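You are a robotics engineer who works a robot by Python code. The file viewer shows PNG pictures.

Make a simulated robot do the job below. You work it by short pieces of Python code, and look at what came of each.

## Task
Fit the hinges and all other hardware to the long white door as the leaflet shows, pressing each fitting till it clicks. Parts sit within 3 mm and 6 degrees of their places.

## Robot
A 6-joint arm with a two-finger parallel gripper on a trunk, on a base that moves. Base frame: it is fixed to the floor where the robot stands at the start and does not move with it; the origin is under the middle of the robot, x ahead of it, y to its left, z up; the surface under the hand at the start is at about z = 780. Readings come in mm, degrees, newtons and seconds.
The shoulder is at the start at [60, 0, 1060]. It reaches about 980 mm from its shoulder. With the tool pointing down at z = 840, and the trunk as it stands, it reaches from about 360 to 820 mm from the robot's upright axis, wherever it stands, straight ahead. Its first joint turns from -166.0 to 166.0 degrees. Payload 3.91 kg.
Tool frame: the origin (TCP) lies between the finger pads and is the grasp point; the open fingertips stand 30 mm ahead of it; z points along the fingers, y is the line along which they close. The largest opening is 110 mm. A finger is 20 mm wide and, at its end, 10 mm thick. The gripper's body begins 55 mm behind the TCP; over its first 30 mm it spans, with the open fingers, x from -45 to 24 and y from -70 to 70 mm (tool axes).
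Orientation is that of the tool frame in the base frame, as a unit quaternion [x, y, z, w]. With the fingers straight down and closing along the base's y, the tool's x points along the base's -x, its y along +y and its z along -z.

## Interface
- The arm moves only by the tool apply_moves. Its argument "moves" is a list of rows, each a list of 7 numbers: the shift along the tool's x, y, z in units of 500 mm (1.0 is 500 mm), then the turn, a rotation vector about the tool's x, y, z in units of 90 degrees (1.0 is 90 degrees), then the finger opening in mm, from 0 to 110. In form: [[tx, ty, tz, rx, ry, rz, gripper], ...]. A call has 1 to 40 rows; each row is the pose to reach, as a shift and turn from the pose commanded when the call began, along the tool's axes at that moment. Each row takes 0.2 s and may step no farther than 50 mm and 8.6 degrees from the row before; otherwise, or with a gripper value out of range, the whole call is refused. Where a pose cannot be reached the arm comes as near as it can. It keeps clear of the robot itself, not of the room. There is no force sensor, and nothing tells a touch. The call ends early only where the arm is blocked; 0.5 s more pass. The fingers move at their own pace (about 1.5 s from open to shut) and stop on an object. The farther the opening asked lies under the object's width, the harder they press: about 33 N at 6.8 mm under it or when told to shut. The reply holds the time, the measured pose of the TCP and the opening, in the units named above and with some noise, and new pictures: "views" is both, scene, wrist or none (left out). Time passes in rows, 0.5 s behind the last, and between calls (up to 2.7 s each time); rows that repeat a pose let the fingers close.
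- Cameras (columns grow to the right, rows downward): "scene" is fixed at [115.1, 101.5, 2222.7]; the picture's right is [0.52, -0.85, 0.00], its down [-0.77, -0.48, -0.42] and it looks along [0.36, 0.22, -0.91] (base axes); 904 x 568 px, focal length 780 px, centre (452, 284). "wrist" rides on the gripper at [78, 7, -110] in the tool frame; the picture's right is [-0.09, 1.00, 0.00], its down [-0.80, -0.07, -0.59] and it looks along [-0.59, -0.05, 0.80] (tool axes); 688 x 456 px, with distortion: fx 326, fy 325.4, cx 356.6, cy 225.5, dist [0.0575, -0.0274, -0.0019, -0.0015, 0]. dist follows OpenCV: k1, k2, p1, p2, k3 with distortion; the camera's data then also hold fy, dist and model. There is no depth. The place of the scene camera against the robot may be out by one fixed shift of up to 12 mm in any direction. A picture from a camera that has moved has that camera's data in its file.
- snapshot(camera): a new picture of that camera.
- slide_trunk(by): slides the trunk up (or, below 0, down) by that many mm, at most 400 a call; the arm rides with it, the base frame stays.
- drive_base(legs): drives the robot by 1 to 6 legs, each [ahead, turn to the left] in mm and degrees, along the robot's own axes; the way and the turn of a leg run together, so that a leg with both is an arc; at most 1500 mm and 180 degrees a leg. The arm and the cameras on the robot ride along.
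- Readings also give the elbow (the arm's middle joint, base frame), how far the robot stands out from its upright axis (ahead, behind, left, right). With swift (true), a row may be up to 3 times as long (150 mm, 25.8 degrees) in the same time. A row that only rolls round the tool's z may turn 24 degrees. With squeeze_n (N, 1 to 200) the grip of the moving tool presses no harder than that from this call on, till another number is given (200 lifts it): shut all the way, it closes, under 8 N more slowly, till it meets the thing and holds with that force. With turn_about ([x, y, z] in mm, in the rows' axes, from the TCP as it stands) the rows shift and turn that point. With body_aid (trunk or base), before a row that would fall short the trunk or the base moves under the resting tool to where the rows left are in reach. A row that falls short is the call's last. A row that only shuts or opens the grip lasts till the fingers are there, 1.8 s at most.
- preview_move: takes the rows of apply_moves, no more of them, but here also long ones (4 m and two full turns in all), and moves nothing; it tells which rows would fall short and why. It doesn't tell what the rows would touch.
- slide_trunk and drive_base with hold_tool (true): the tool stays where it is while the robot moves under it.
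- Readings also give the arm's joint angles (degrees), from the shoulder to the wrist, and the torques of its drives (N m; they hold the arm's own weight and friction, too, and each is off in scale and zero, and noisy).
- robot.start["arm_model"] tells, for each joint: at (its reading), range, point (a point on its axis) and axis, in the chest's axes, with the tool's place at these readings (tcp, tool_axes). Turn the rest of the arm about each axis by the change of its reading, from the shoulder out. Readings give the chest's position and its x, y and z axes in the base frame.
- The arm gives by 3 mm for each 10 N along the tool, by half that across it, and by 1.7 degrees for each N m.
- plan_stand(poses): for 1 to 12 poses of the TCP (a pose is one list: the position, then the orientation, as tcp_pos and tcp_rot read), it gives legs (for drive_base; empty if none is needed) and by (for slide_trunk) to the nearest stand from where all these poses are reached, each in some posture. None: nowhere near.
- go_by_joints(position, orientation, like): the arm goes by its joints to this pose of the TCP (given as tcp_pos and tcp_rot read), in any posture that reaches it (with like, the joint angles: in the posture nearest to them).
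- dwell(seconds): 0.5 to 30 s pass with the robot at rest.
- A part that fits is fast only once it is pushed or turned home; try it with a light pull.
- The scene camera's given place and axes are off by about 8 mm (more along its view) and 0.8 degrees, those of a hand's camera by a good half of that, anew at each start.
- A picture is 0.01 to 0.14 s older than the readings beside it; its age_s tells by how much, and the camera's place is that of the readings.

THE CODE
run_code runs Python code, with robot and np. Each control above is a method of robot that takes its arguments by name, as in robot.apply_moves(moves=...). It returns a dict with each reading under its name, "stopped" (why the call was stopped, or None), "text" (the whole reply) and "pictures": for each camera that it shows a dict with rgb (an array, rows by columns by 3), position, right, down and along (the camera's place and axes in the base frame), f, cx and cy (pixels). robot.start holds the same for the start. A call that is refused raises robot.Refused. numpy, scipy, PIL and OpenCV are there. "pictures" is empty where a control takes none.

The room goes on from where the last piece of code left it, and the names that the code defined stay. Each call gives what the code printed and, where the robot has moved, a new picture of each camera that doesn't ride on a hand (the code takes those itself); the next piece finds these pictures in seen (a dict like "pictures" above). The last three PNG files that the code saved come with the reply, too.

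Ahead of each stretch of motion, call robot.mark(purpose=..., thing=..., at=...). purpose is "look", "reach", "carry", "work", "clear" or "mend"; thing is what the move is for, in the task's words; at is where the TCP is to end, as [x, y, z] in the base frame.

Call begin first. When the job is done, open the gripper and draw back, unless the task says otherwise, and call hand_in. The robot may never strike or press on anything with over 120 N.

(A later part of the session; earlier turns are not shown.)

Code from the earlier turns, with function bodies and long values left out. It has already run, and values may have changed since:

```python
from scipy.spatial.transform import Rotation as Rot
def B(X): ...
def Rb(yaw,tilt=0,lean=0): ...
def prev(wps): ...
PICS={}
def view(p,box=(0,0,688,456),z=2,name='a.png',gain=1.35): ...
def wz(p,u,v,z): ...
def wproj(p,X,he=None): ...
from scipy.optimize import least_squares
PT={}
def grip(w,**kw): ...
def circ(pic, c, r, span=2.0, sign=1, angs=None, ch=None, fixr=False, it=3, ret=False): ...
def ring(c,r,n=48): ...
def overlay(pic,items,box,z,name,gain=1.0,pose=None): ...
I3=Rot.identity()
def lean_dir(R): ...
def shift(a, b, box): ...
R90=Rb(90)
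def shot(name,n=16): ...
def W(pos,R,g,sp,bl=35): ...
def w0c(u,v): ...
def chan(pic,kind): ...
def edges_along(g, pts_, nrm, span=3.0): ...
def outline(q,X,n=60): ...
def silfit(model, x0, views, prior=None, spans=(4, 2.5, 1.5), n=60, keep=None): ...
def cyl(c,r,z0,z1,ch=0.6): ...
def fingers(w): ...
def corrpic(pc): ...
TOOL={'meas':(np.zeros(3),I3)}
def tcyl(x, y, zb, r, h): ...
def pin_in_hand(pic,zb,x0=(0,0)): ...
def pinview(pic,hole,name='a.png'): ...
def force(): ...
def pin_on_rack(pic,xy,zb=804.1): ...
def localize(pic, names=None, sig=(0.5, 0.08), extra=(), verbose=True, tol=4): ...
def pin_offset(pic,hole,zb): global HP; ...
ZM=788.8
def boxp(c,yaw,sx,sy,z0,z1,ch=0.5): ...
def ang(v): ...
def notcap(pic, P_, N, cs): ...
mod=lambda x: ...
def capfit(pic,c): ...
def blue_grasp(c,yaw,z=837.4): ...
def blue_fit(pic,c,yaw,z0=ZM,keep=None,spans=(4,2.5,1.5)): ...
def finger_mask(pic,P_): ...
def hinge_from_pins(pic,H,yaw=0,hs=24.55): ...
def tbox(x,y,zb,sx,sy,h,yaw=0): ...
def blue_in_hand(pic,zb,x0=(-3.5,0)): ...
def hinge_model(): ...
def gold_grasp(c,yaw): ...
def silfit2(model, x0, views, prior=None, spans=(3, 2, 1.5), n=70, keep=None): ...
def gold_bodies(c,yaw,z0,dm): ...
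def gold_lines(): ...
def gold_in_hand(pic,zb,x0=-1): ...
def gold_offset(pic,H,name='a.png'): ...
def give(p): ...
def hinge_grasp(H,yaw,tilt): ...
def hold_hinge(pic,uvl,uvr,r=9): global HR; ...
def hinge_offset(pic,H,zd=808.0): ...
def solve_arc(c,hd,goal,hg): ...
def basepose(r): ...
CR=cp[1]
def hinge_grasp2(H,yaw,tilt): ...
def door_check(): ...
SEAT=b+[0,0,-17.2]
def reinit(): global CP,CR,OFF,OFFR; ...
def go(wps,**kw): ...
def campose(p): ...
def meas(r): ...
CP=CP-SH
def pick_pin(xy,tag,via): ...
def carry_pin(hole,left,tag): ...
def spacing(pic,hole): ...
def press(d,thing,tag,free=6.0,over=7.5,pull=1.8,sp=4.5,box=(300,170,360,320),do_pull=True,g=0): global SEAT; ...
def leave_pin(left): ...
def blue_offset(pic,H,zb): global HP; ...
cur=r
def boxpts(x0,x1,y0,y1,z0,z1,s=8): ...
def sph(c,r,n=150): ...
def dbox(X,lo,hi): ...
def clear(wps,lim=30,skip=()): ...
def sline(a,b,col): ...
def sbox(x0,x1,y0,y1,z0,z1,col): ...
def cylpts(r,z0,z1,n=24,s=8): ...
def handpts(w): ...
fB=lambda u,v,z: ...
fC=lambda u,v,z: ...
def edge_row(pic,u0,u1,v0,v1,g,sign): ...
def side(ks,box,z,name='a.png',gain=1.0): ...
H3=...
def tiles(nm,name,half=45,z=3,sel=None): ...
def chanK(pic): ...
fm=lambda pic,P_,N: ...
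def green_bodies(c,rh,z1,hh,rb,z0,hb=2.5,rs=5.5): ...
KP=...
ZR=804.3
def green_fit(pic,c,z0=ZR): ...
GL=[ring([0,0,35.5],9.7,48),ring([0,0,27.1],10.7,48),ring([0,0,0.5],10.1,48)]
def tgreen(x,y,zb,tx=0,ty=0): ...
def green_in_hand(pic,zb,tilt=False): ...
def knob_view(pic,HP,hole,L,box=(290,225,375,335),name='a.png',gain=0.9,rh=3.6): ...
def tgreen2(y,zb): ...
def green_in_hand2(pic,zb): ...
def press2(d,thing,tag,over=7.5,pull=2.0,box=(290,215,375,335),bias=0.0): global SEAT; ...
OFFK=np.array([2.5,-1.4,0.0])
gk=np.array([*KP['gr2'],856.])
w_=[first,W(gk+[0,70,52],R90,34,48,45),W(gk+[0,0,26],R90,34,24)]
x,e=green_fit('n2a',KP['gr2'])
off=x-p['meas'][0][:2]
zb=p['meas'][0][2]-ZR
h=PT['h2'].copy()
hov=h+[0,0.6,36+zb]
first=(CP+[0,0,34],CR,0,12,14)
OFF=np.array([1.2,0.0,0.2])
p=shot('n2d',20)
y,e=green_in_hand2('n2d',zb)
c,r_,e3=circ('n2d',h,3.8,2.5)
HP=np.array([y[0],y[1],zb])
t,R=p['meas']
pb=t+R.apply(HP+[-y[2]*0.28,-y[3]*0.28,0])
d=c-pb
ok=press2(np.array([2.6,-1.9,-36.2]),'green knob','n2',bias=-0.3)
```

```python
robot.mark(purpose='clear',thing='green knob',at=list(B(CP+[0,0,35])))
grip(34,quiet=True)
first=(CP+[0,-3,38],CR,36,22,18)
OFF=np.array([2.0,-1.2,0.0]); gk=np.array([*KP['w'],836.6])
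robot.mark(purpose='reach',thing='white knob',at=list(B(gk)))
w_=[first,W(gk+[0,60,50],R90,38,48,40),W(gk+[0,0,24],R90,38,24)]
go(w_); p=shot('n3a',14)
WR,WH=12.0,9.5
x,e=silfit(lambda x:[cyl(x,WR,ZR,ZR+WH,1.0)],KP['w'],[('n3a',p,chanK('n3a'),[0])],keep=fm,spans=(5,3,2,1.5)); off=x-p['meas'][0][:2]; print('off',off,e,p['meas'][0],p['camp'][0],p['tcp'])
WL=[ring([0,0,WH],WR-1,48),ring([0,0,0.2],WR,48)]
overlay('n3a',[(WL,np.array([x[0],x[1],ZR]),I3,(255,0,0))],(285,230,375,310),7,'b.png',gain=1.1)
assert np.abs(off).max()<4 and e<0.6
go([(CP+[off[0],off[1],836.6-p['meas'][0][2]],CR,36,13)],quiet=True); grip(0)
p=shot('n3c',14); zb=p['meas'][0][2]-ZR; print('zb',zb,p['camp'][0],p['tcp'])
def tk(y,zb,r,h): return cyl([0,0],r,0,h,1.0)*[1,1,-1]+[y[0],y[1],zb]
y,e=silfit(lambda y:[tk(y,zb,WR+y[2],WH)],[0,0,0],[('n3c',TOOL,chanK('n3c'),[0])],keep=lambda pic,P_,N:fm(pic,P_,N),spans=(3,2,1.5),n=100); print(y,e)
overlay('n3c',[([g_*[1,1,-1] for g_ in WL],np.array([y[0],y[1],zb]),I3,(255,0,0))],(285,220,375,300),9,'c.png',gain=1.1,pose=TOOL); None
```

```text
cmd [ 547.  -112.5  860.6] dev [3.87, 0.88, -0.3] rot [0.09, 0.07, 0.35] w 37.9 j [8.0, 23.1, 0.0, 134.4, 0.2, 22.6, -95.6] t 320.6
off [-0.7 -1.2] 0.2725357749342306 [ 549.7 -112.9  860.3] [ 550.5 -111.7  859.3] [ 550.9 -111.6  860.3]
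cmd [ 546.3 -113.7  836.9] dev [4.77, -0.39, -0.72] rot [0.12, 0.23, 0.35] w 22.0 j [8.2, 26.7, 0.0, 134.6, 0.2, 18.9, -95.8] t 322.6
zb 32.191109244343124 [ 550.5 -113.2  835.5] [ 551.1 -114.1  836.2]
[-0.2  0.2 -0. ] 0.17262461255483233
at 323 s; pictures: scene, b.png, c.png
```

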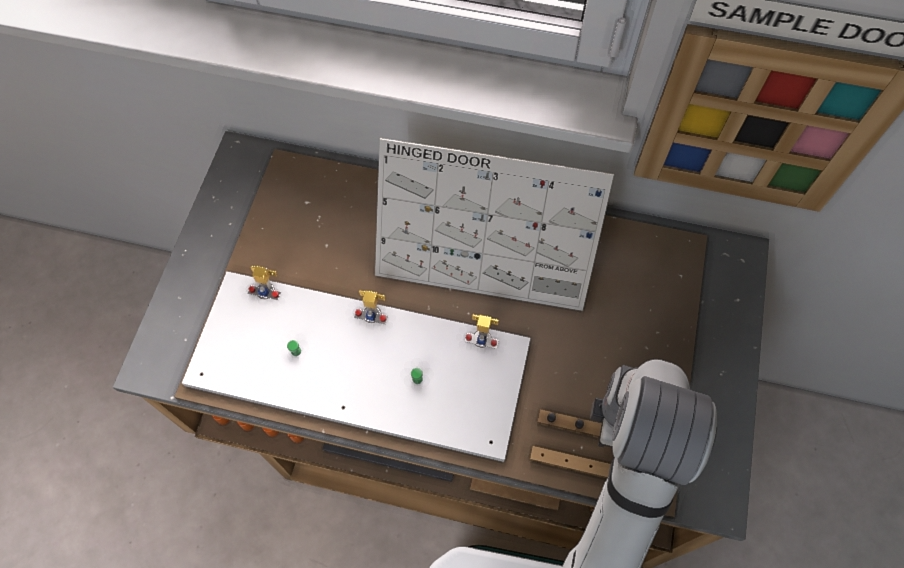

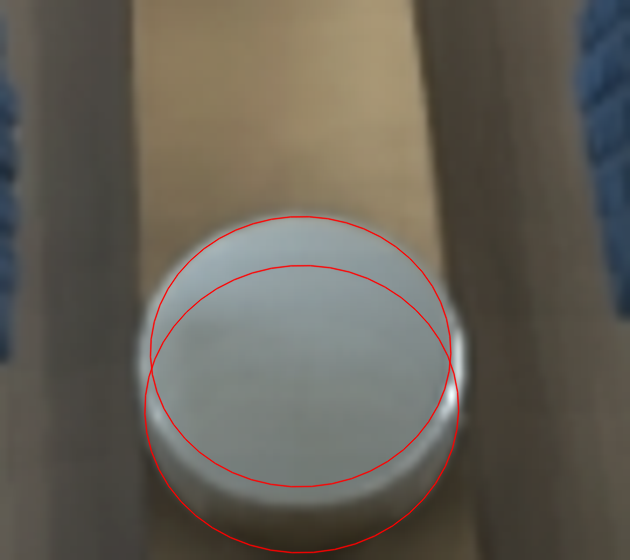

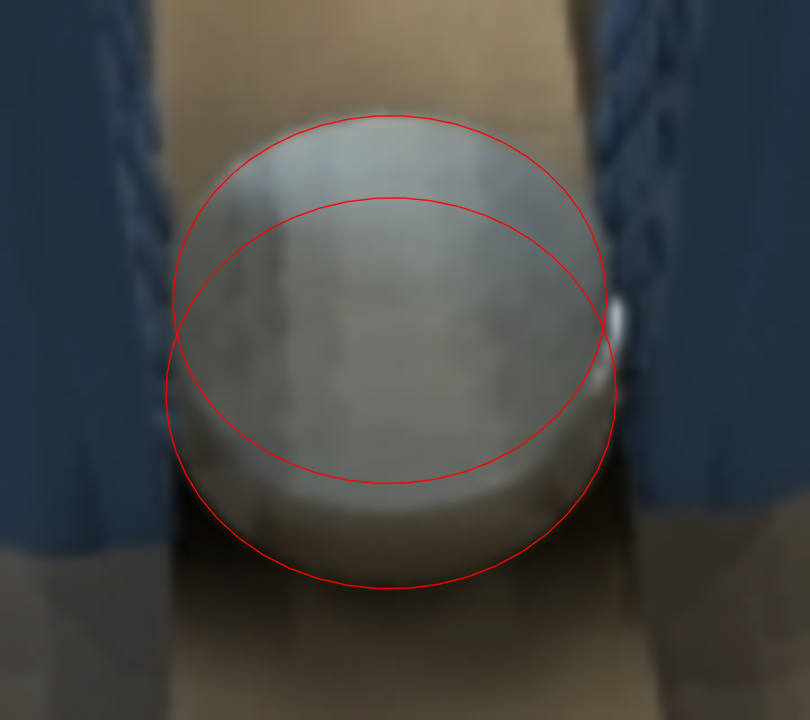

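```python
h=PT['h4'].copy(); hov=h+[1.0,0,38+zb]
robot.mark(purpose='carry',thing='white knob',at=list(B(h+[0,0,zb])))
first=(CP+[0,0,36],CR,0,12,14)
OFF=np.array([1.0,0.2,0.0])
w_=[first,W(hov+[8,-90,8],R90,0,48,50),W(hov,R90,0,30)]
r=prev(w_); assert 'every row' in r['text']
go(w_); p=shot('n3d',20); print(p['meas'][0],p['camp'][0],p['tcp'])
y,e=silfit(lambda y:[tk(y,zb,WR+y[2],WH)],[0,0,0],[('n3d',TOOL,chan('n3d','dark'),[0])],keep=fm,spans=(3,2,1.5),n=100)
c,r_,e3=circ('n3d',h+[1,0,0],3.8,2.8); HP=np.array([y[0],y[1],zb]); t,R=p['meas']; pb=t+R.apply(HP); d=c-pb
print(np.round(y,2).tolist(),e,c,r_,e3,'d',d); knob_view('n3d',HP,c,WL,rh=3.9)
```

```text
17 every row is in reach
cmd [477.2 370.  878.2] dev [-0.04, 1.21, 1.91] rot [0.12, 0.23, 0.35] w 21.8 j [-54.0, 36.3, 0.0, 102.8, 0.3, 40.9, -33.6] t 326.4
[477.7 370.5 878.6] [476.4 370.5 878.3] [477.2 371.2 880.1]
[-0.14, 0.07, -0.28] 0.07467429692561184 [478.8 367.7 808. ] 3.8820717215437717 0.027583150802925564 d [  1.3  -3.  -38.4]
at 326 s; pictures: scene, a.png
```

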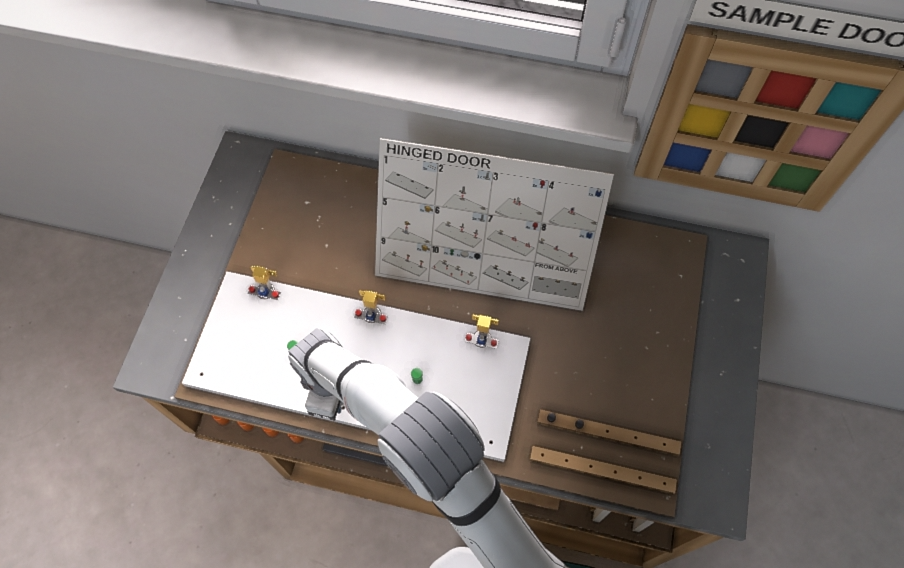

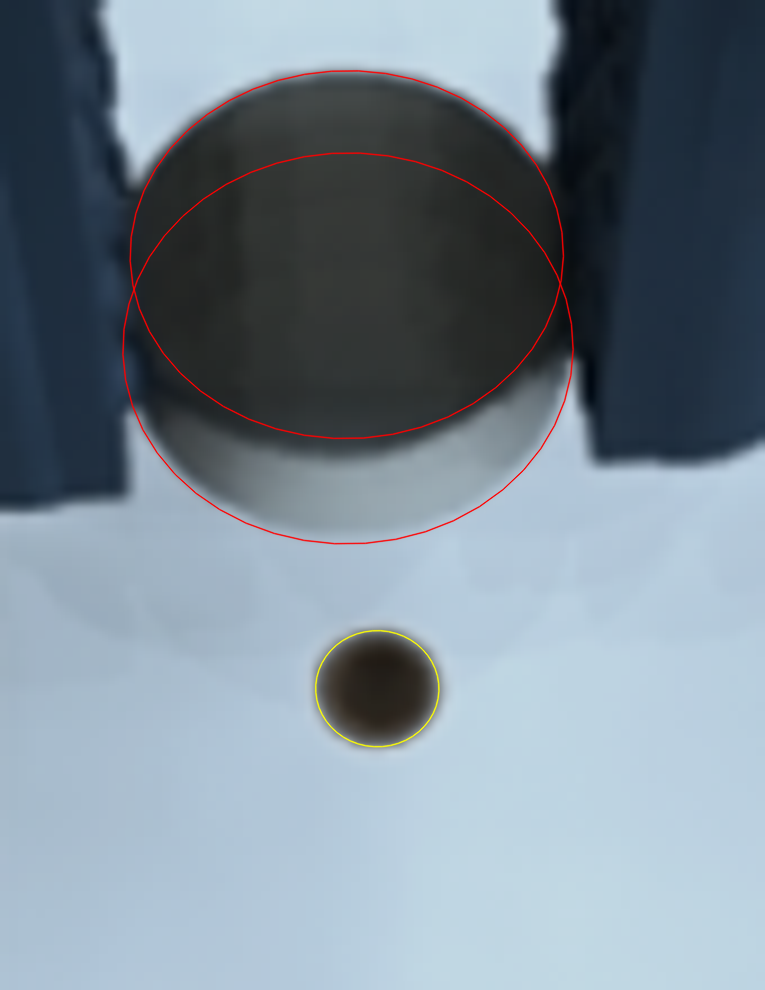

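```python
ok=press2(np.array([1.3,-2.7,-39.0]),'white knob','n3',bias=0.6)
if ok:
    side(('n3_press','n3_pull'),(0,140,688,456),1,'b.png')
    print('scene shifts',shift('n3_press','n3_pull',(230,200,280,300)),shift('n3_press','n3_pull',(420,140,688,300)),'knob',shift('n3_press','n3_pull',(305,228,355,290)))
```

```text
press: give [-1.1  0.5  6.9] of 7.5 torque [8.5 4.2] w 21.8
pull: give [-1.1  0.5 -2.3] of -2.0 torque [0.6 1.2] t 329.9
scene shifts [0.  0.1] [ 0.5 -0.1] knob [ 0. -0.]
at 330 s; pictures: scene, a.png, b.png
```

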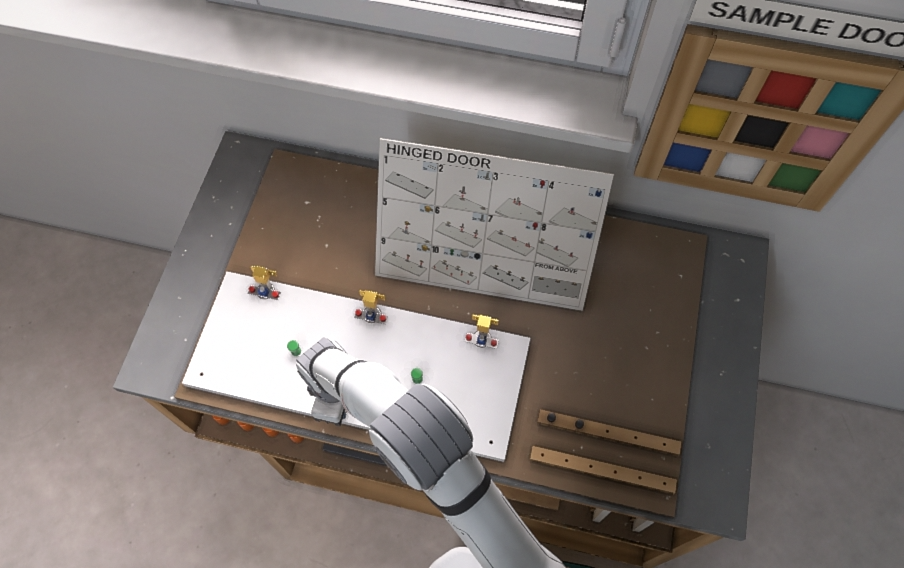

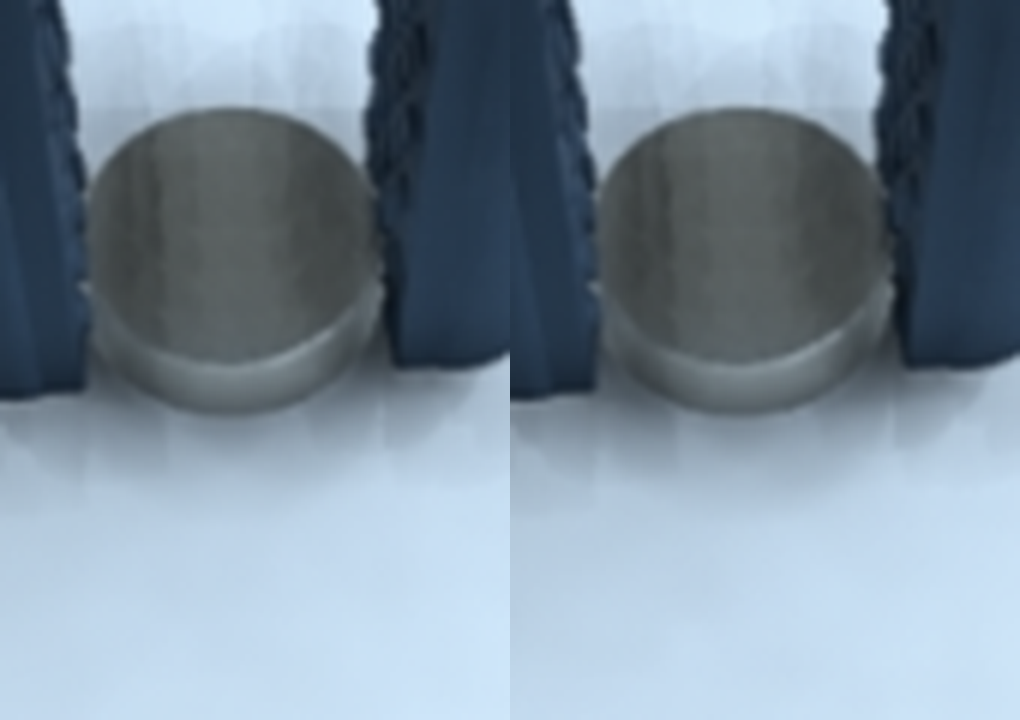

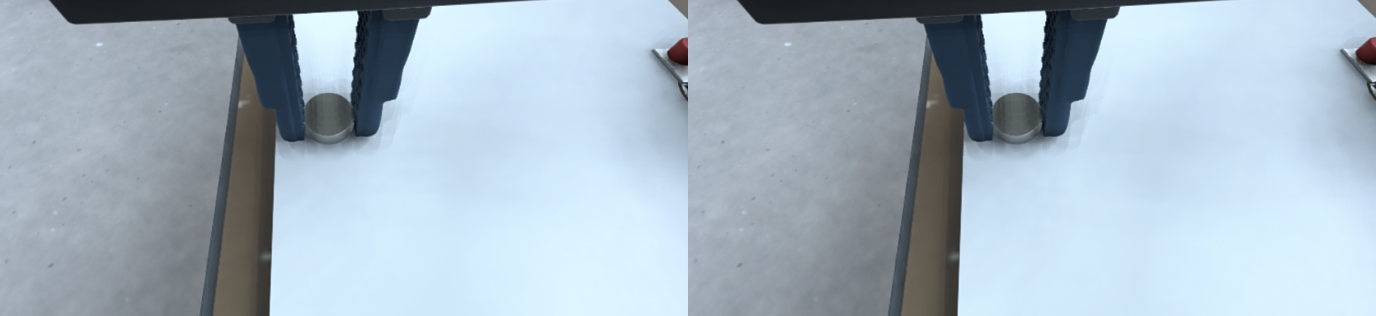

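```python
robot.mark(purpose='clear',thing='white knob',at=list(B(CP+[0,0,35])))
grip(36,quiet=True); p=shot('n3_rel',12)
print('hinge',shift('n3_pull','n3_rel',(620,160,688,260)),'knob',shift('n3_pull','n3_rel',(312,228,346,290)),give(p))
side(('n3_pull','n3_rel'),(285,215,375,300),6)
```

```text
hinge [-5.3 -1.8] knob [-1.9 -2.5] [ 0.2 -0.5 -0.4]
at 331 s; pictures: scene, a.png
```

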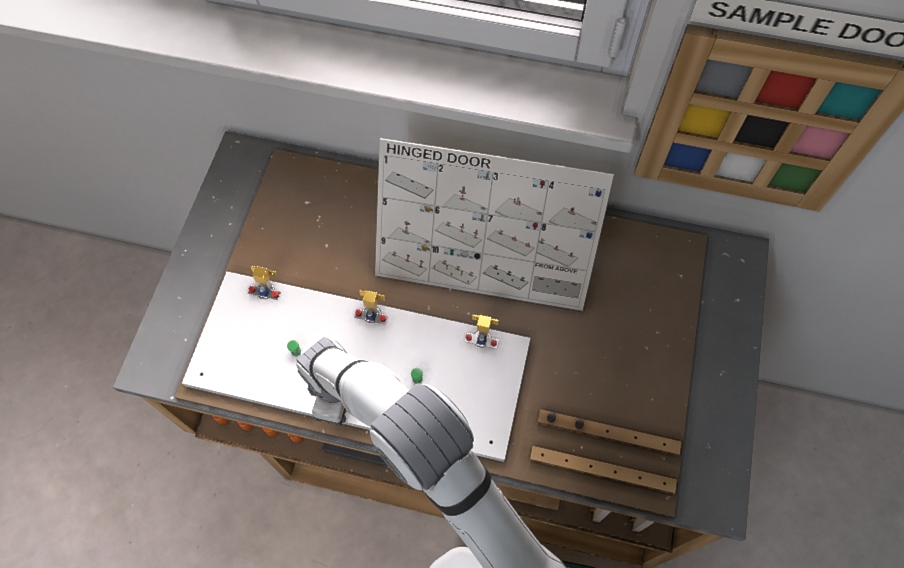

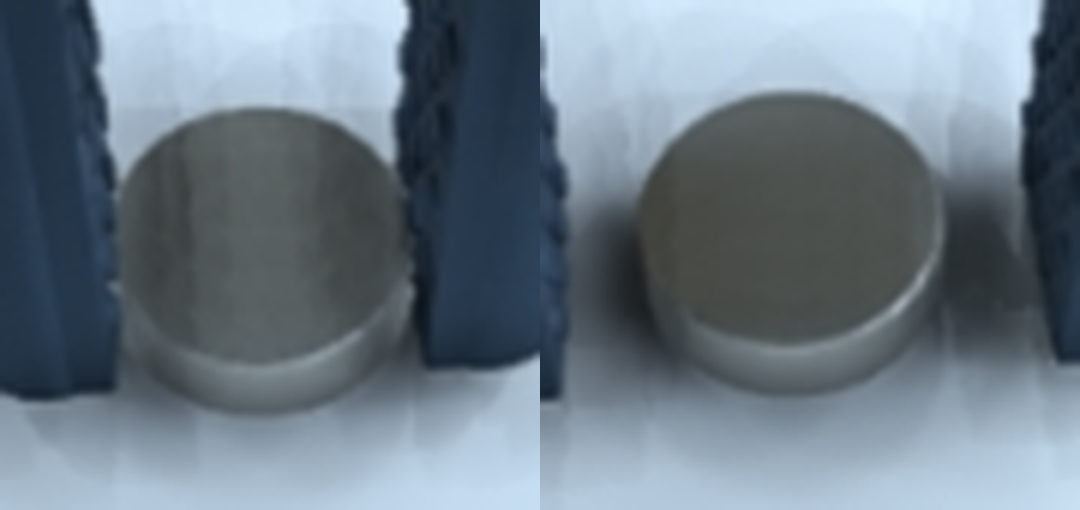

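```python
def relpose(a,b,feats):
    pa=PICS[a]; t,R=pa['meas']; data=[]
    for (u,v,z,hw) in feats:
        s=shift(a,b,(int(u-hw),int(v-hw),int(u+hw),int(v+hw))); X=wz(pa,u,v,z); data.append((X,np.array([u,v])+s)); print((u,v,z),s,X)
    def res(d):
        q={'meas':(t+d[:3],Rot.from_rotvec(d[3:],degrees=True)*R)}
        return np.concatenate([(wproj(q,X)[0]-uv)/0.3 for X,uv in data]+[d[3:]/0.3])
    s=least_squares(res,np.zeros(6),loss='soft_l1'); print('move',np.round(s.x,2).tolist(),np.round(s.fun*.3,1).tolist())
relpose('n3_pull','n3_rel',[(329,256,817,16),(672,200,812,15),(243,243,ZM,9),(266,396,ZM,9),(100,184,0,14),(45,404,0,25)])
view('n3_rel',name='a.png',gain=1); view('n3d',name='b.png',gain=1)
for k in ('n3d','n3_press','n3_pull','n3_rel'): q=PICS[k]; print(k,q['cmd'][0],q['camp'][0],q['tcp'],np.round((q['camp'][1]*q['cmd'][1].inv()).as_rotvec(degrees=True),2),q['tq'])
```

```text
(329, 256, 817) [15.3  7.9] [479.3 366.  817. ]
(672, 200, 812) [-5.1 -1.7] [658.8 389.9 812. ]
(243, 243, 788.8) [-10.7  82.5] [432.1 395.9 788.8]
(266, 396, 788.8) [-0.9 -5.2] [448.5 316.2 788.8]
(100, 184, 0) [-0.9 -2.5] [-361.7 1271.7    0. ]
(45, 404, 0) [ 0.2 -3.2] [-239.3  489.5    0. ]
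move [0.69, -1.31, 0.96, -0.47, -0.04, -0.08] [-17.1, -9.5, -0.0, 0.3, 9.8, -84.1, 0.1, 1.5, -0.2, 0.0, 0.3, 0.1, -0.5, -0.0, -0.1]
n3d [477.2 370.  878.2] [476.4 370.5 878.3] [477.2 371.2 880.1] [-0.   0.2  0.1] [  0.6 -23.2  -1.1  -7.6   0.   -0.    0.2]
n3_press [478.5 367.3 831.7] [479.3 368.  839. ] [477.6 368.1 839.4] [0.3 0.1 0.1] [  1.7 -14.7  -0.9  -3.4  -0.4  -0.2   0.2]
n3_pull [478.5 367.3 840.9] [479.4 368.  838.9] [477.6 368.1 839.4] [0.3 0.2 0.1] [  2.7 -22.6  -0.6  -6.4  -0.6   0.6   0.3]
n3_rel [478.5 367.3 840.9] [479.4 366.5 839.3] [480.  367.6 841.6] [-0.1  0.1  0.2] [  0.1 -22.4  -0.4  -8.3  -0.1   0.1   0.3]
at 331 s; pictures: a.png, b.png
```

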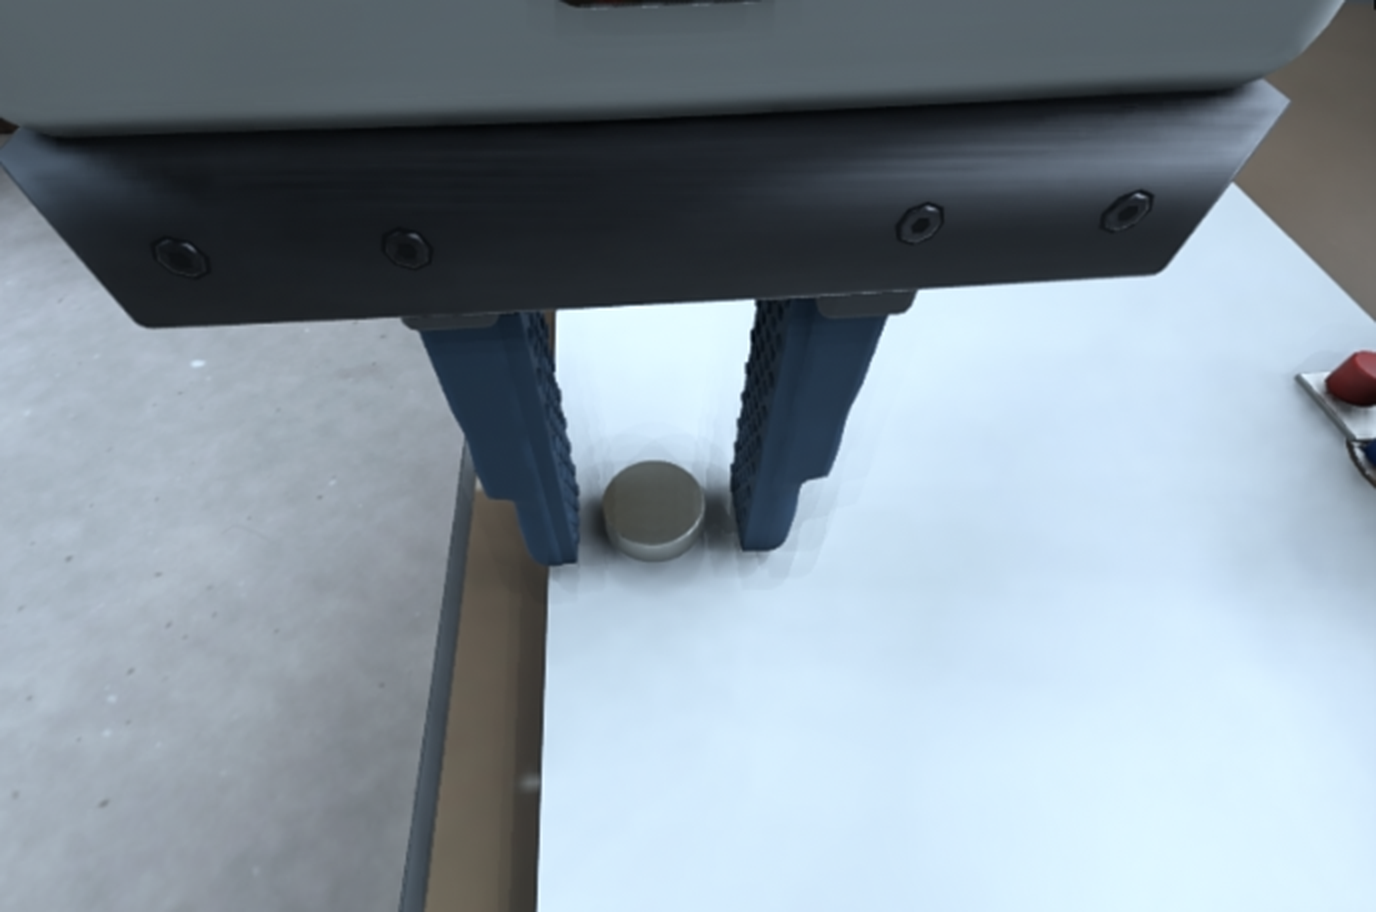

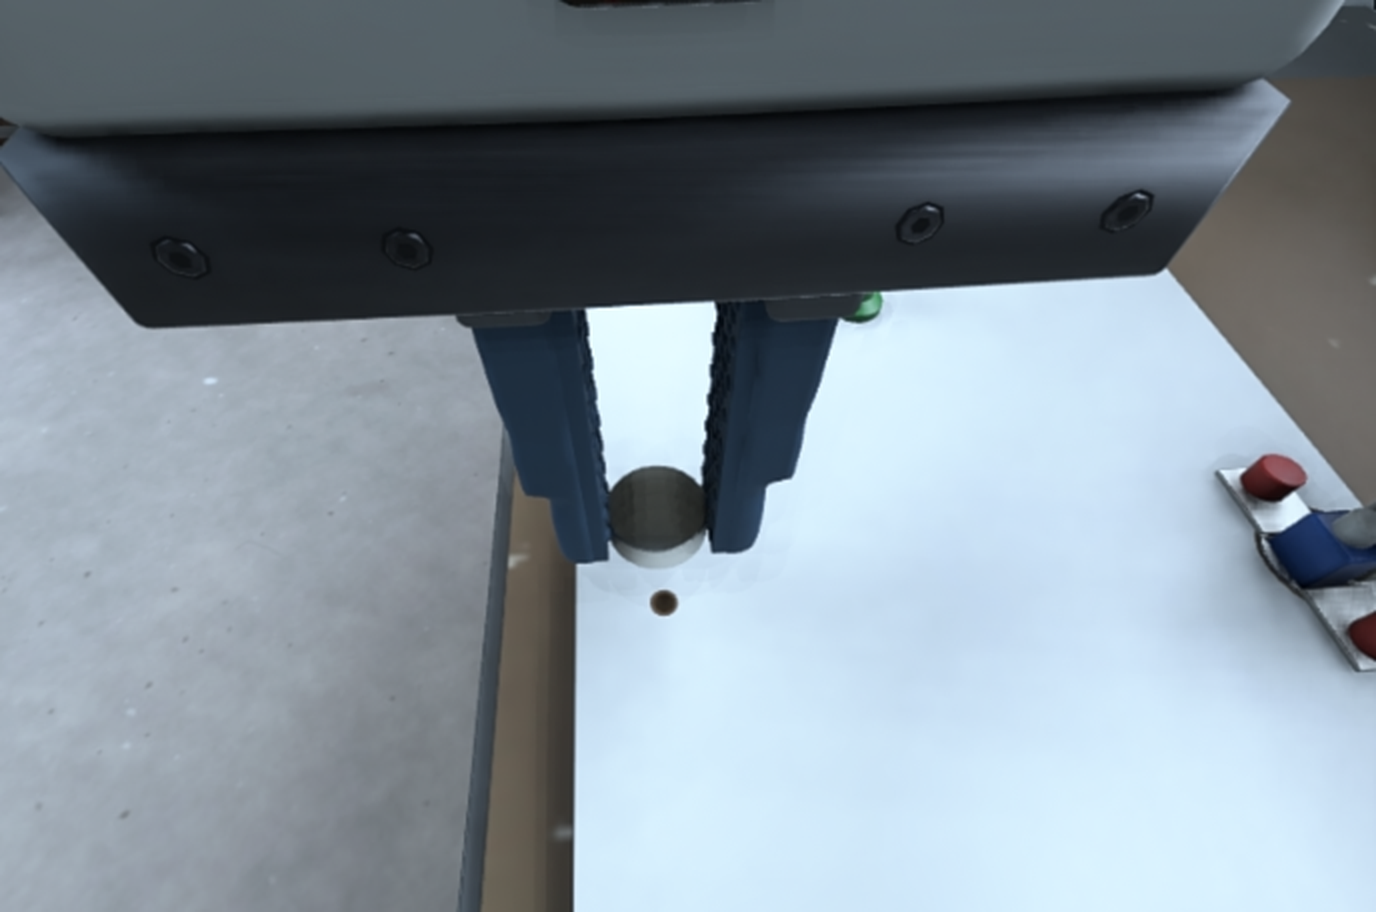

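```python
KR,KH=7.5,9.0; KL=[ring([0,0,KH],KR-1,48),ring([0,0,0.2],KR,48)]
first=(CP+[0,-3,36],CR,32,22,18)
OFF=np.array([2.8,-0.8,-0.3]); gk=np.array([*KP['k2'],836.6])
robot.mark(purpose='reach',thing='black knob',at=list(B(gk)))
w_=[first,W([500,180,885],R90,30,48,60),W(gk+[-8,40,46],R90,28,45,30),W(gk+[0,0,22],R90,28,22)]
r=prev(w_); assert 'every row' in r['text']
go(w_); p=shot('n4a',14)
x,e=silfit(lambda x:[cyl(x,KR,ZR,ZR+KH,1.0)],KP['k2'],[('n4a',p,chanK('n4a'),[0])],keep=fm,spans=(5,3,2,1.5)); off=x-p['meas'][0][:2]; print('off',off,e,p['meas'][0],p['camp'][0],p['tcp'])
overlay('n4a',[(KL,np.array([x[0],x[1],ZR]),I3,(255,0,0))],(285,230,375,310),7,'b.png',gain=1.1)
assert np.abs(off).max()<4 and e<0.6
go([(CP+[off[0],off[1],836.6-p['meas'][0][2]],CR,27,13)],quiet=True); grip(0)
p=shot('n4c',14); zb=p['meas'][0][2]-ZR; print('zb',zb,p['camp'][0],p['tcp']); assert 12.5<cur['gripper_width']<16
h=np.array([478.8,89.0,808.]); hov=h+[0,0,25+zb]
robot.mark(purpose='carry',thing='black knob',at=list(B(h+[0,0,zb])))
first=(CP+[0,0,34],CR,0,12,14)
OFF=np.array([1.5,-0.3,0.0])
w_=[first,W(hov+[18,-40,10],R90,0,40,30),W(hov,R90,0,22)]
r=prev(w_); assert 'every row' in r['text']
go(w_); p=shot('n4d',20); print(p['meas'][0],p['camp'][0],p['tcp'])
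y,e=silfit(lambda y:[tk(y,zb-0.7,KR+y[2],KH)],[0,0,0],[('n4d',TOOL,chan('n4d','dark'),[0])],keep=lambda pic,P_,N:fm(pic,P_,N)&(N[:,1]<0.9),spans=(3,2,1.5),n=100)
c,r_,e3=circ('n4d',h+[0,0,-0.6],3.85,2.5,angs=np.arange(150,391,6)); HP=np.array([y[0],y[1],zb-0.7]); t,R=p['meas']; pb=t+R.apply(HP); d=c-pb
print(np.round(y,2).tolist(),e,c,r_,e3,'d',d); knob_view('n4d',HP,c,KL,rh=3.9)
```

```text
15 every row is in reach
cmd [546.2 -60.9 858.9] dev [1.4, -0.49, 0.3] rot [-0.07, 0.09, 0.44] w 28.1 j [0.0, 22.9, 0.0, 135.1, -0.2, 22.1, -87.2] t 334.2
off [ 1.9 -0.6] 0.43590277154775836 [548.3 -61.6 858.7] [546.7 -61.7 858.3] [547.6 -61.4 859.2]
cmd [548.1 -61.5 836.8] dev [2.15, -0.59, -0.84] rot [-0.04, 0.25, 0.51] w 13.8 j [-0.1, 26.6, 0.0, 134.6, -0.3, 19.1, -87.1] t 336.2
zb 31.952553457019803 [549.4 -60.5 835.6] [550.2 -62.  836. ]
10 every row is in reach
cmd [477.3  89.3 865. ] dev [2.93, -0.85, -1.15] rot [-0.07, 0.09, 0.19] w 13.7 j [-26.9, 20.2, 0.0, 138.9, -0.1, 21.0, -60.4] t 338.7
[478.8  89.1 864.6] [477.5  90.  864.4] [480.2  88.5 863.8]
[0.74, 0.16, 0.14] 0.05633484224195224 [478.   89.1 807.4] 3.93932140552277 0.04027051986813657 d [ -0.6   0.8 -26. ]
at 339 s; pictures: scene, b.png, a.png
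```

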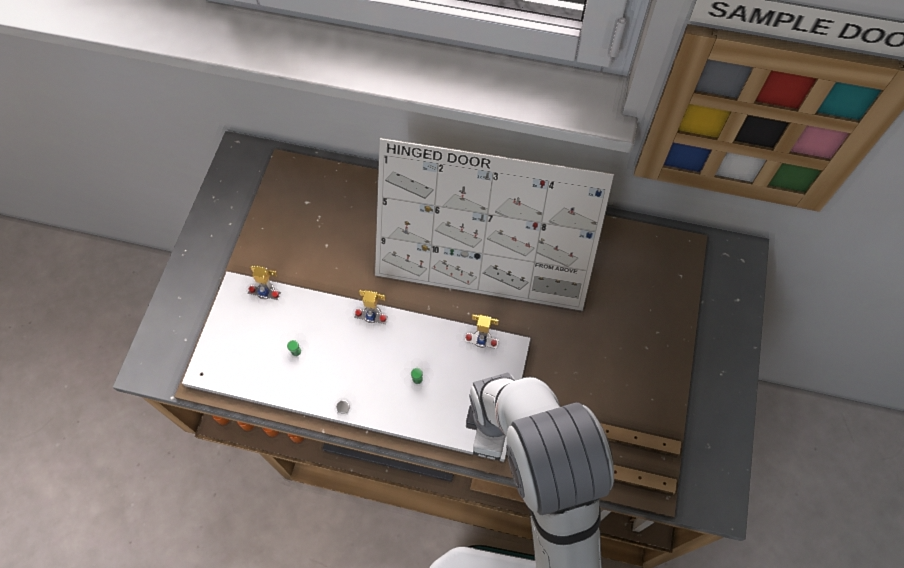

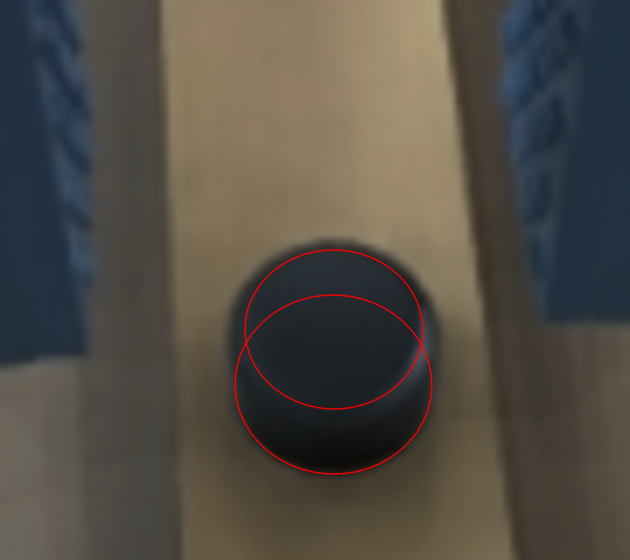

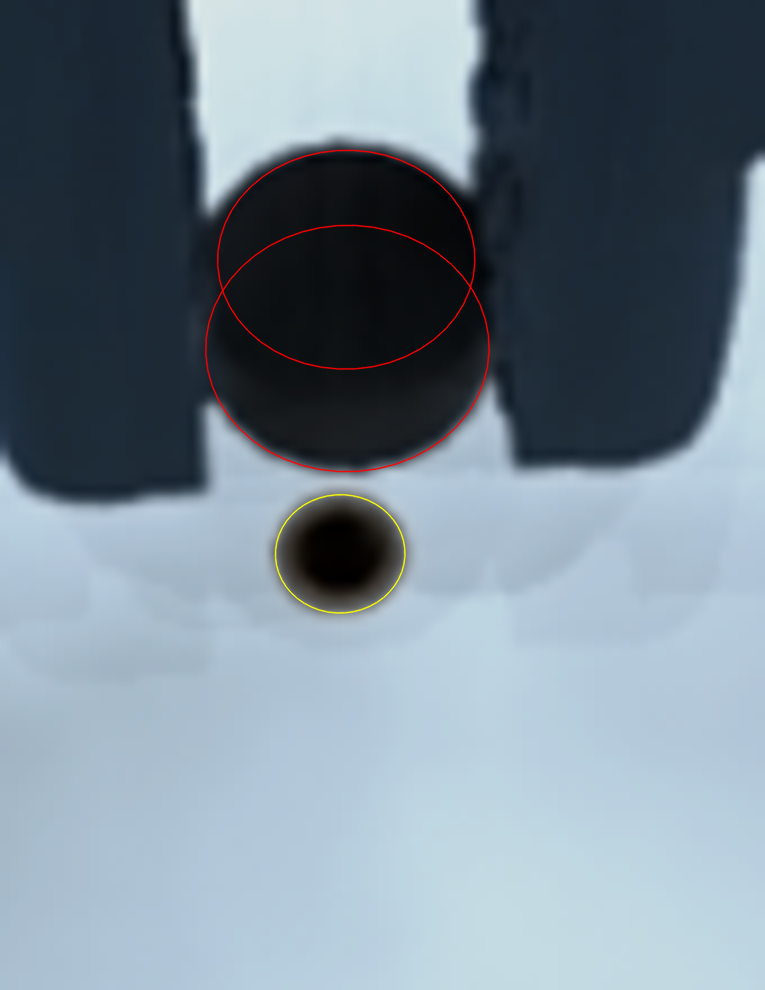

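```python
ok=press2(np.array([-0.6,0.7,-26.0]),'black knob','n4',bias=-0.6,pull=2.4)
if ok:
    side(('n4_press','n4_pull'),(0,140,688,456),1,'b.png')
    print('scene shifts',shift('n4_press','n4_pull',(215,290,290,400)),shift('n4_press','n4_pull',(420,280,688,456)),'knob',shift('n4_press','n4_pull',(312,235,348,290)))
```

```text
press: give [ 0.5 -0.6  9.1] of 7.5 torque [7.1 4.5] w 13.7
pull: give [ 0.7 -0.5 -1.3] of -2.4 torque [-2.7 -0.1] t 341.8
scene shifts [0.2 0.3] [-0.  -0.2] knob [0. 0.]
at 342 s; pictures: scene, a.png, b.png
```

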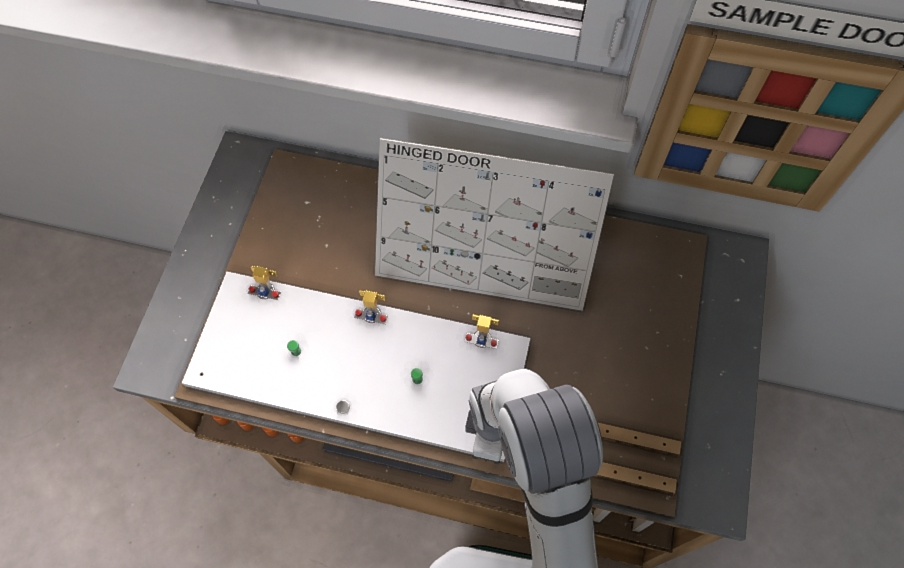

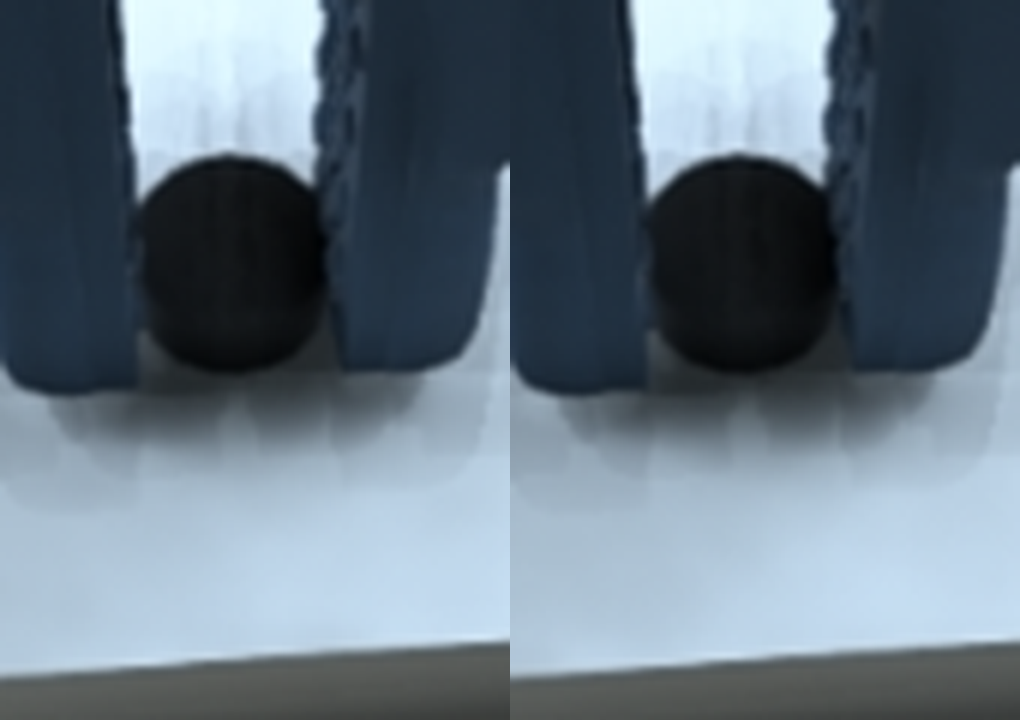

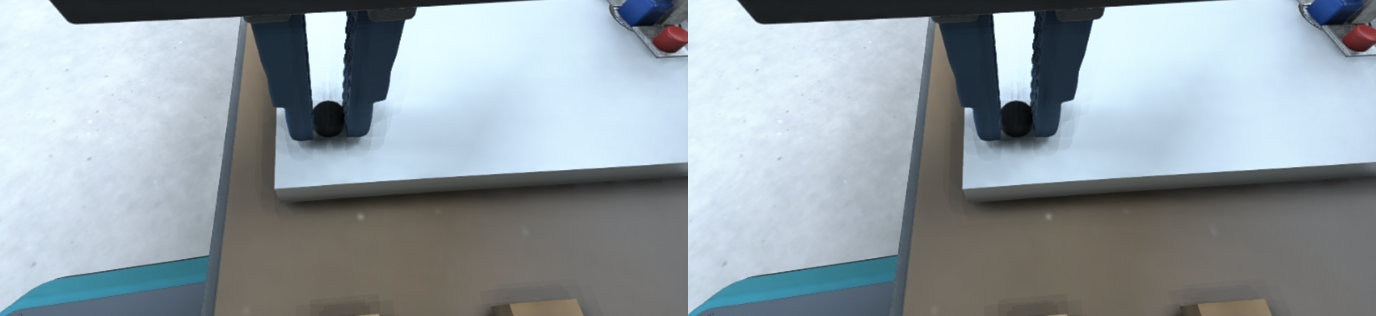

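```python
def depth_check(a,b):
    # hand travel between two pictures, from the door's corner and its edges
    side((a,b),(200,150,688,456),1.3,'a.png')
depth_check('n4d','n4_pull')
def edge_pts(pic,p0,p1,z,n=25,span=5,sign=1):
    A,B_=np.array([*p0,z]),np.array([*p1,z]); uv=wproj(PICS[pic],A+np.outer(np.linspace(0,1,n),B_-A)); d_=uv[-1]-uv[0]; nr=np.array([d_[1],-d_[0]])/np.linalg.norm(d_)*sign
    E,w=edges_along(chan(pic,'bright'),uv,np.tile(nr,(n,1)),span); return E,w
for k in ('n4d','n4_pull'):
    q=PICS[k]; print(k,q['meas'][0],q['camp'][0],q['tcp'])
print(wz(PICS['n4_pull'],275,328,808),wz(PICS['n4_pull'],680,303,808))
for k in ('n4d','n4_pull'):
    x,e=hinge_from_pins(k,H3); print(k,np.round(x,2),e)
```

```text
n4d [478.8  89.1 864.6] [477.5  90.  864.4] [480.2  88.5 863.8]
n4_pull [478.5  89.5 841.4] [478.2  89.2 840.1] [479.6  89.2 840.4]
[453.5  60.1 808. ] [629.2  59.  808. ]
n4d [664.9 148.7  -0.1   5.6 810.2 810. ] 0.1599451294564606
n4_pull [667.3 150.5   0.5   5.8 810.7 810.1] 0.204622788778911
at 342 s; pictures: a.png
```

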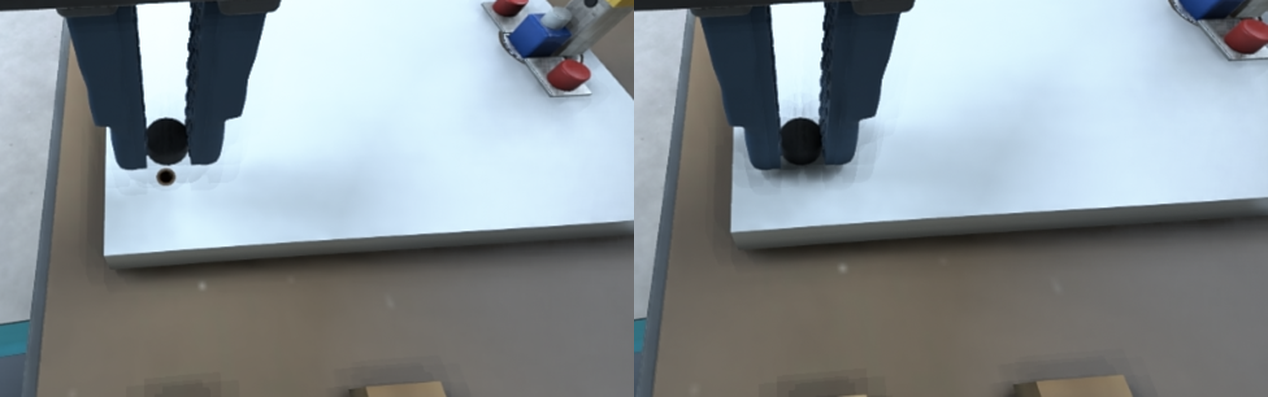

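```python
robot.mark(purpose='clear',thing='black knob',at=list(B(CP+[0,0,35])))
grip(27,quiet=True); p=shot('n4_rel',8); print('spring-back',shift('n4_pull','n4_rel',(620,150,688,200)),shift('n4_pull','n4_rel',(340,340,380,375)))
RT=Rb(90,10); ZK=804.9
first=(CP+[2,-3,30],CR,28,20,16)
OFF=np.array([1.8,-0.4,-0.4]); gk=np.array([KP['k1'][0],KP['k1'][1]-2.8,837.7]); up=-RT.apply([0,0,1])
robot.mark(purpose='reach',thing='black knob',at=list(B(gk)))
w_=[first,W(gk+[-14,16,40],Rb(90,8),28,36,20),W(gk+[0,0,21],RT,28,20)]
h3_=np.array([478.5,649.0,808.]); seat=h3_+(gk-[*KP['k1'],ZK])
r=prev(w_+[W(gk,RT,28,13),W(gk+[0,0,36],RT,0,13),W([505,250,885],RT,0,48),W(seat+[0,0,27],RT,0,48),W(seat+[0,0,-8],RT,0,10)]); assert 'every row' in r['text']
go(w_); p=shot('n5a',14)
x,e=silfit(lambda x:[cyl(x,KR,ZK,ZK+KH,1.0)],KP['k1'],[('n5a',p,chanK('n5a'),[0])],keep=fm,spans=(5,3,2,1.5)); off=x+[0,-2.8]-p['meas'][0][:2]; print('off',off,e,p['meas'][0],p['camp'][0],p['tcp'])
overlay('n5a',[(KL,np.array([x[0],x[1],ZK]),I3,(255,0,0))],(285,230,375,310),7,'b.png',gain=1.1); None
```

```text
spring-back [-1.3  3.9] [0.6 3.9]
28 every row is in reach
cmd [547.2 -12.2 859.1] dev [3.2, 0.95, -0.5] rot [0.17, -0.16, 0.1] w 27.5 j [-2.0, 23.6, 0.0, 134.6, 26.4, 23.1, -109.7] t 344.7
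off [-0.4 -0.8] 0.624922481337443 [549.4 -12.3 858.9] [549.8 -12.3 859.7] [550.4 -11.3 858.6]
at 345 s; pictures: scene, b.png
```

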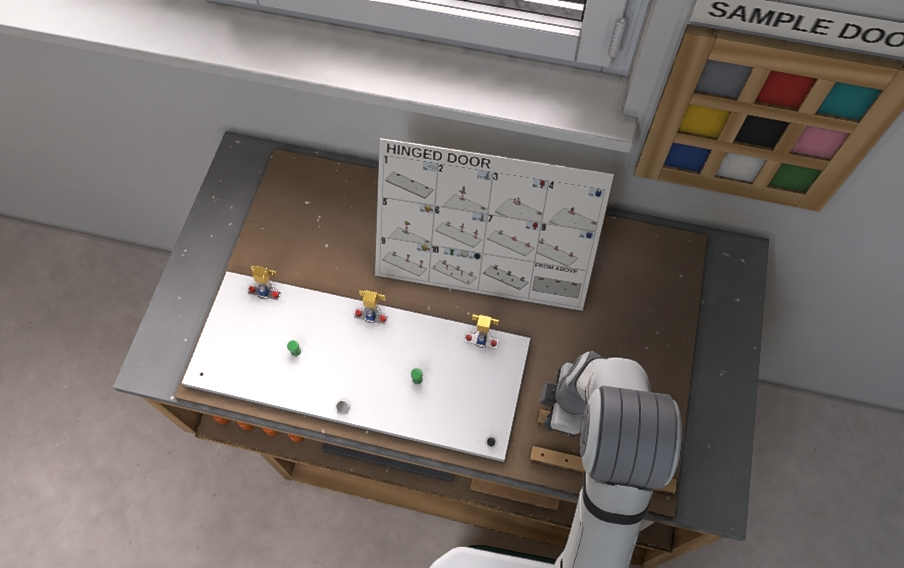

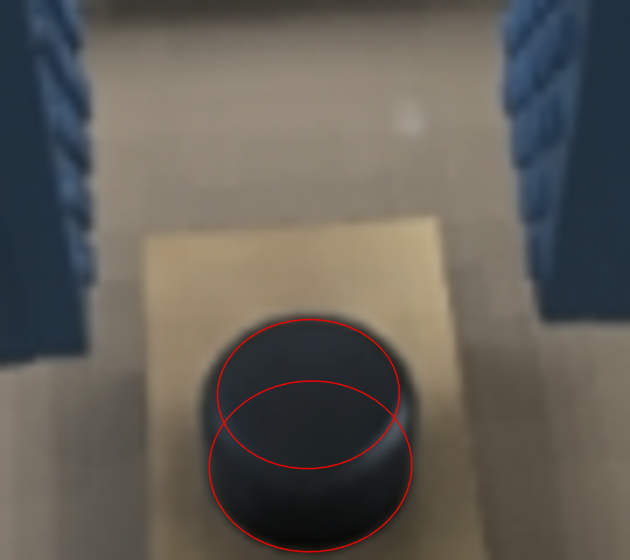

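```python
go([(CP+[off[0],off[1],837.7-p['meas'][0][2]],CR,27,13)],quiet=True); grip(0)
p=shot('n5c',14); t,R=p['meas']; print(t,p['camp'][0],p['tcp']); assert 12.5<cur['gripper_width']<16
REL0=np.array([0,2.8,ZK-t[2]]); RIN=RT.inv()       # knob foot from the TCP, bench axes at the grasp
def tkt(y,r=KR): return RIN.apply(cyl([0,0],r,0,KH,1.0)+REL0+[y[0],y[1],0])
y,e=silfit(lambda y:[tkt(y,KR+y[2])],[0,0,0],[('n5c',TOOL,chanK('n5c'),[0])],keep=fm,spans=(3,2,1.5),n=100); print('in hand',y,e)
seat=h3_-REL0-[y[0],y[1],0]; hov=seat+[0,0,25]
robot.mark(purpose='carry',thing='black knob',at=list(B(seat)))
first=(CP+[0,0,36],CR,0,12,14)
OFF=np.array([0.5,0.6,0.5])
w_=[first,W([505,250,888],RT,0,48,60),W(hov+[4,-70,12],RT,0,48,40),W(hov,RT,0,24)]
r=prev(w_); assert 'every row' in r['text']
go(w_); p=shot('n5d',20); print(p['meas'][0],p['camp'][0],p['tcp'])
y,e=silfit(lambda y:[tkt(y,KR+y[2])],[y[0],y[1],0],[('n5d',TOOL,chan('n5d','dark'),[0])],keep=lambda pic,P_,N:fm(pic,P_,N)&(N[:,1]<0.9),spans=(3,2,1.5),n=100)
t,R=p['meas']; HP=RIN.apply(REL0+[y[0],y[1],0]); pb=t+R.apply(HP)
c,r_,e3=circ('n5d',h3_+[0,0,-0.3],3.85,3.0,angs=np.arange(150,391,6)); d=c-pb
print(np.round(y,2).tolist(),e,c,r_,e3,'d',d)
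overlay('n5d',[([RIN.apply(g_)+HP for g_ in KL],t,R,(255,0,0)),([ring([0,0,0],3.9,48)],c,I3,(255,255,0))],(290,225,375,335),9,'a.png',gain=0.9); view('n5d',name='b.png',gain=1)
```

```text
cmd [546.8 -13.  837.9] dev [1.52, 0.6, -0.61] rot [0.0, -0.14, 0.16] w 13.8 j [-2.1, 26.8, 0.0, 134.9, 30.5, 20.0, -114.1] t 346.7
[548.5 -12.8 837.5] [548.3 -11.7 837.8] [548.3 -12.4 837.3]
in hand [-0.1 -0.8 -0. ] 0.20193501190451713
21 every row is in reach
cmd [478.1 646.4 865.1] dev [1.11, -1.52, 0.37] rot [0.0, -0.14, 0.16] w 13.6 j [-64.0, 69.0, 0.0, 39.3, 4.4, 62.5, -25.0] t 351.4
[478.4 646.7 865.5] [477.2 647.6 865.3] [479.2 644.9 865.5]
[-0.14, -0.19, 0.21] 0.046114441154120236 [478.8 649.5 807.7] 3.9507474637674367 0.03346875185327791 d [  0.5   0.2 -25.2]
at 351 s; pictures: scene, a.png, b.png
```

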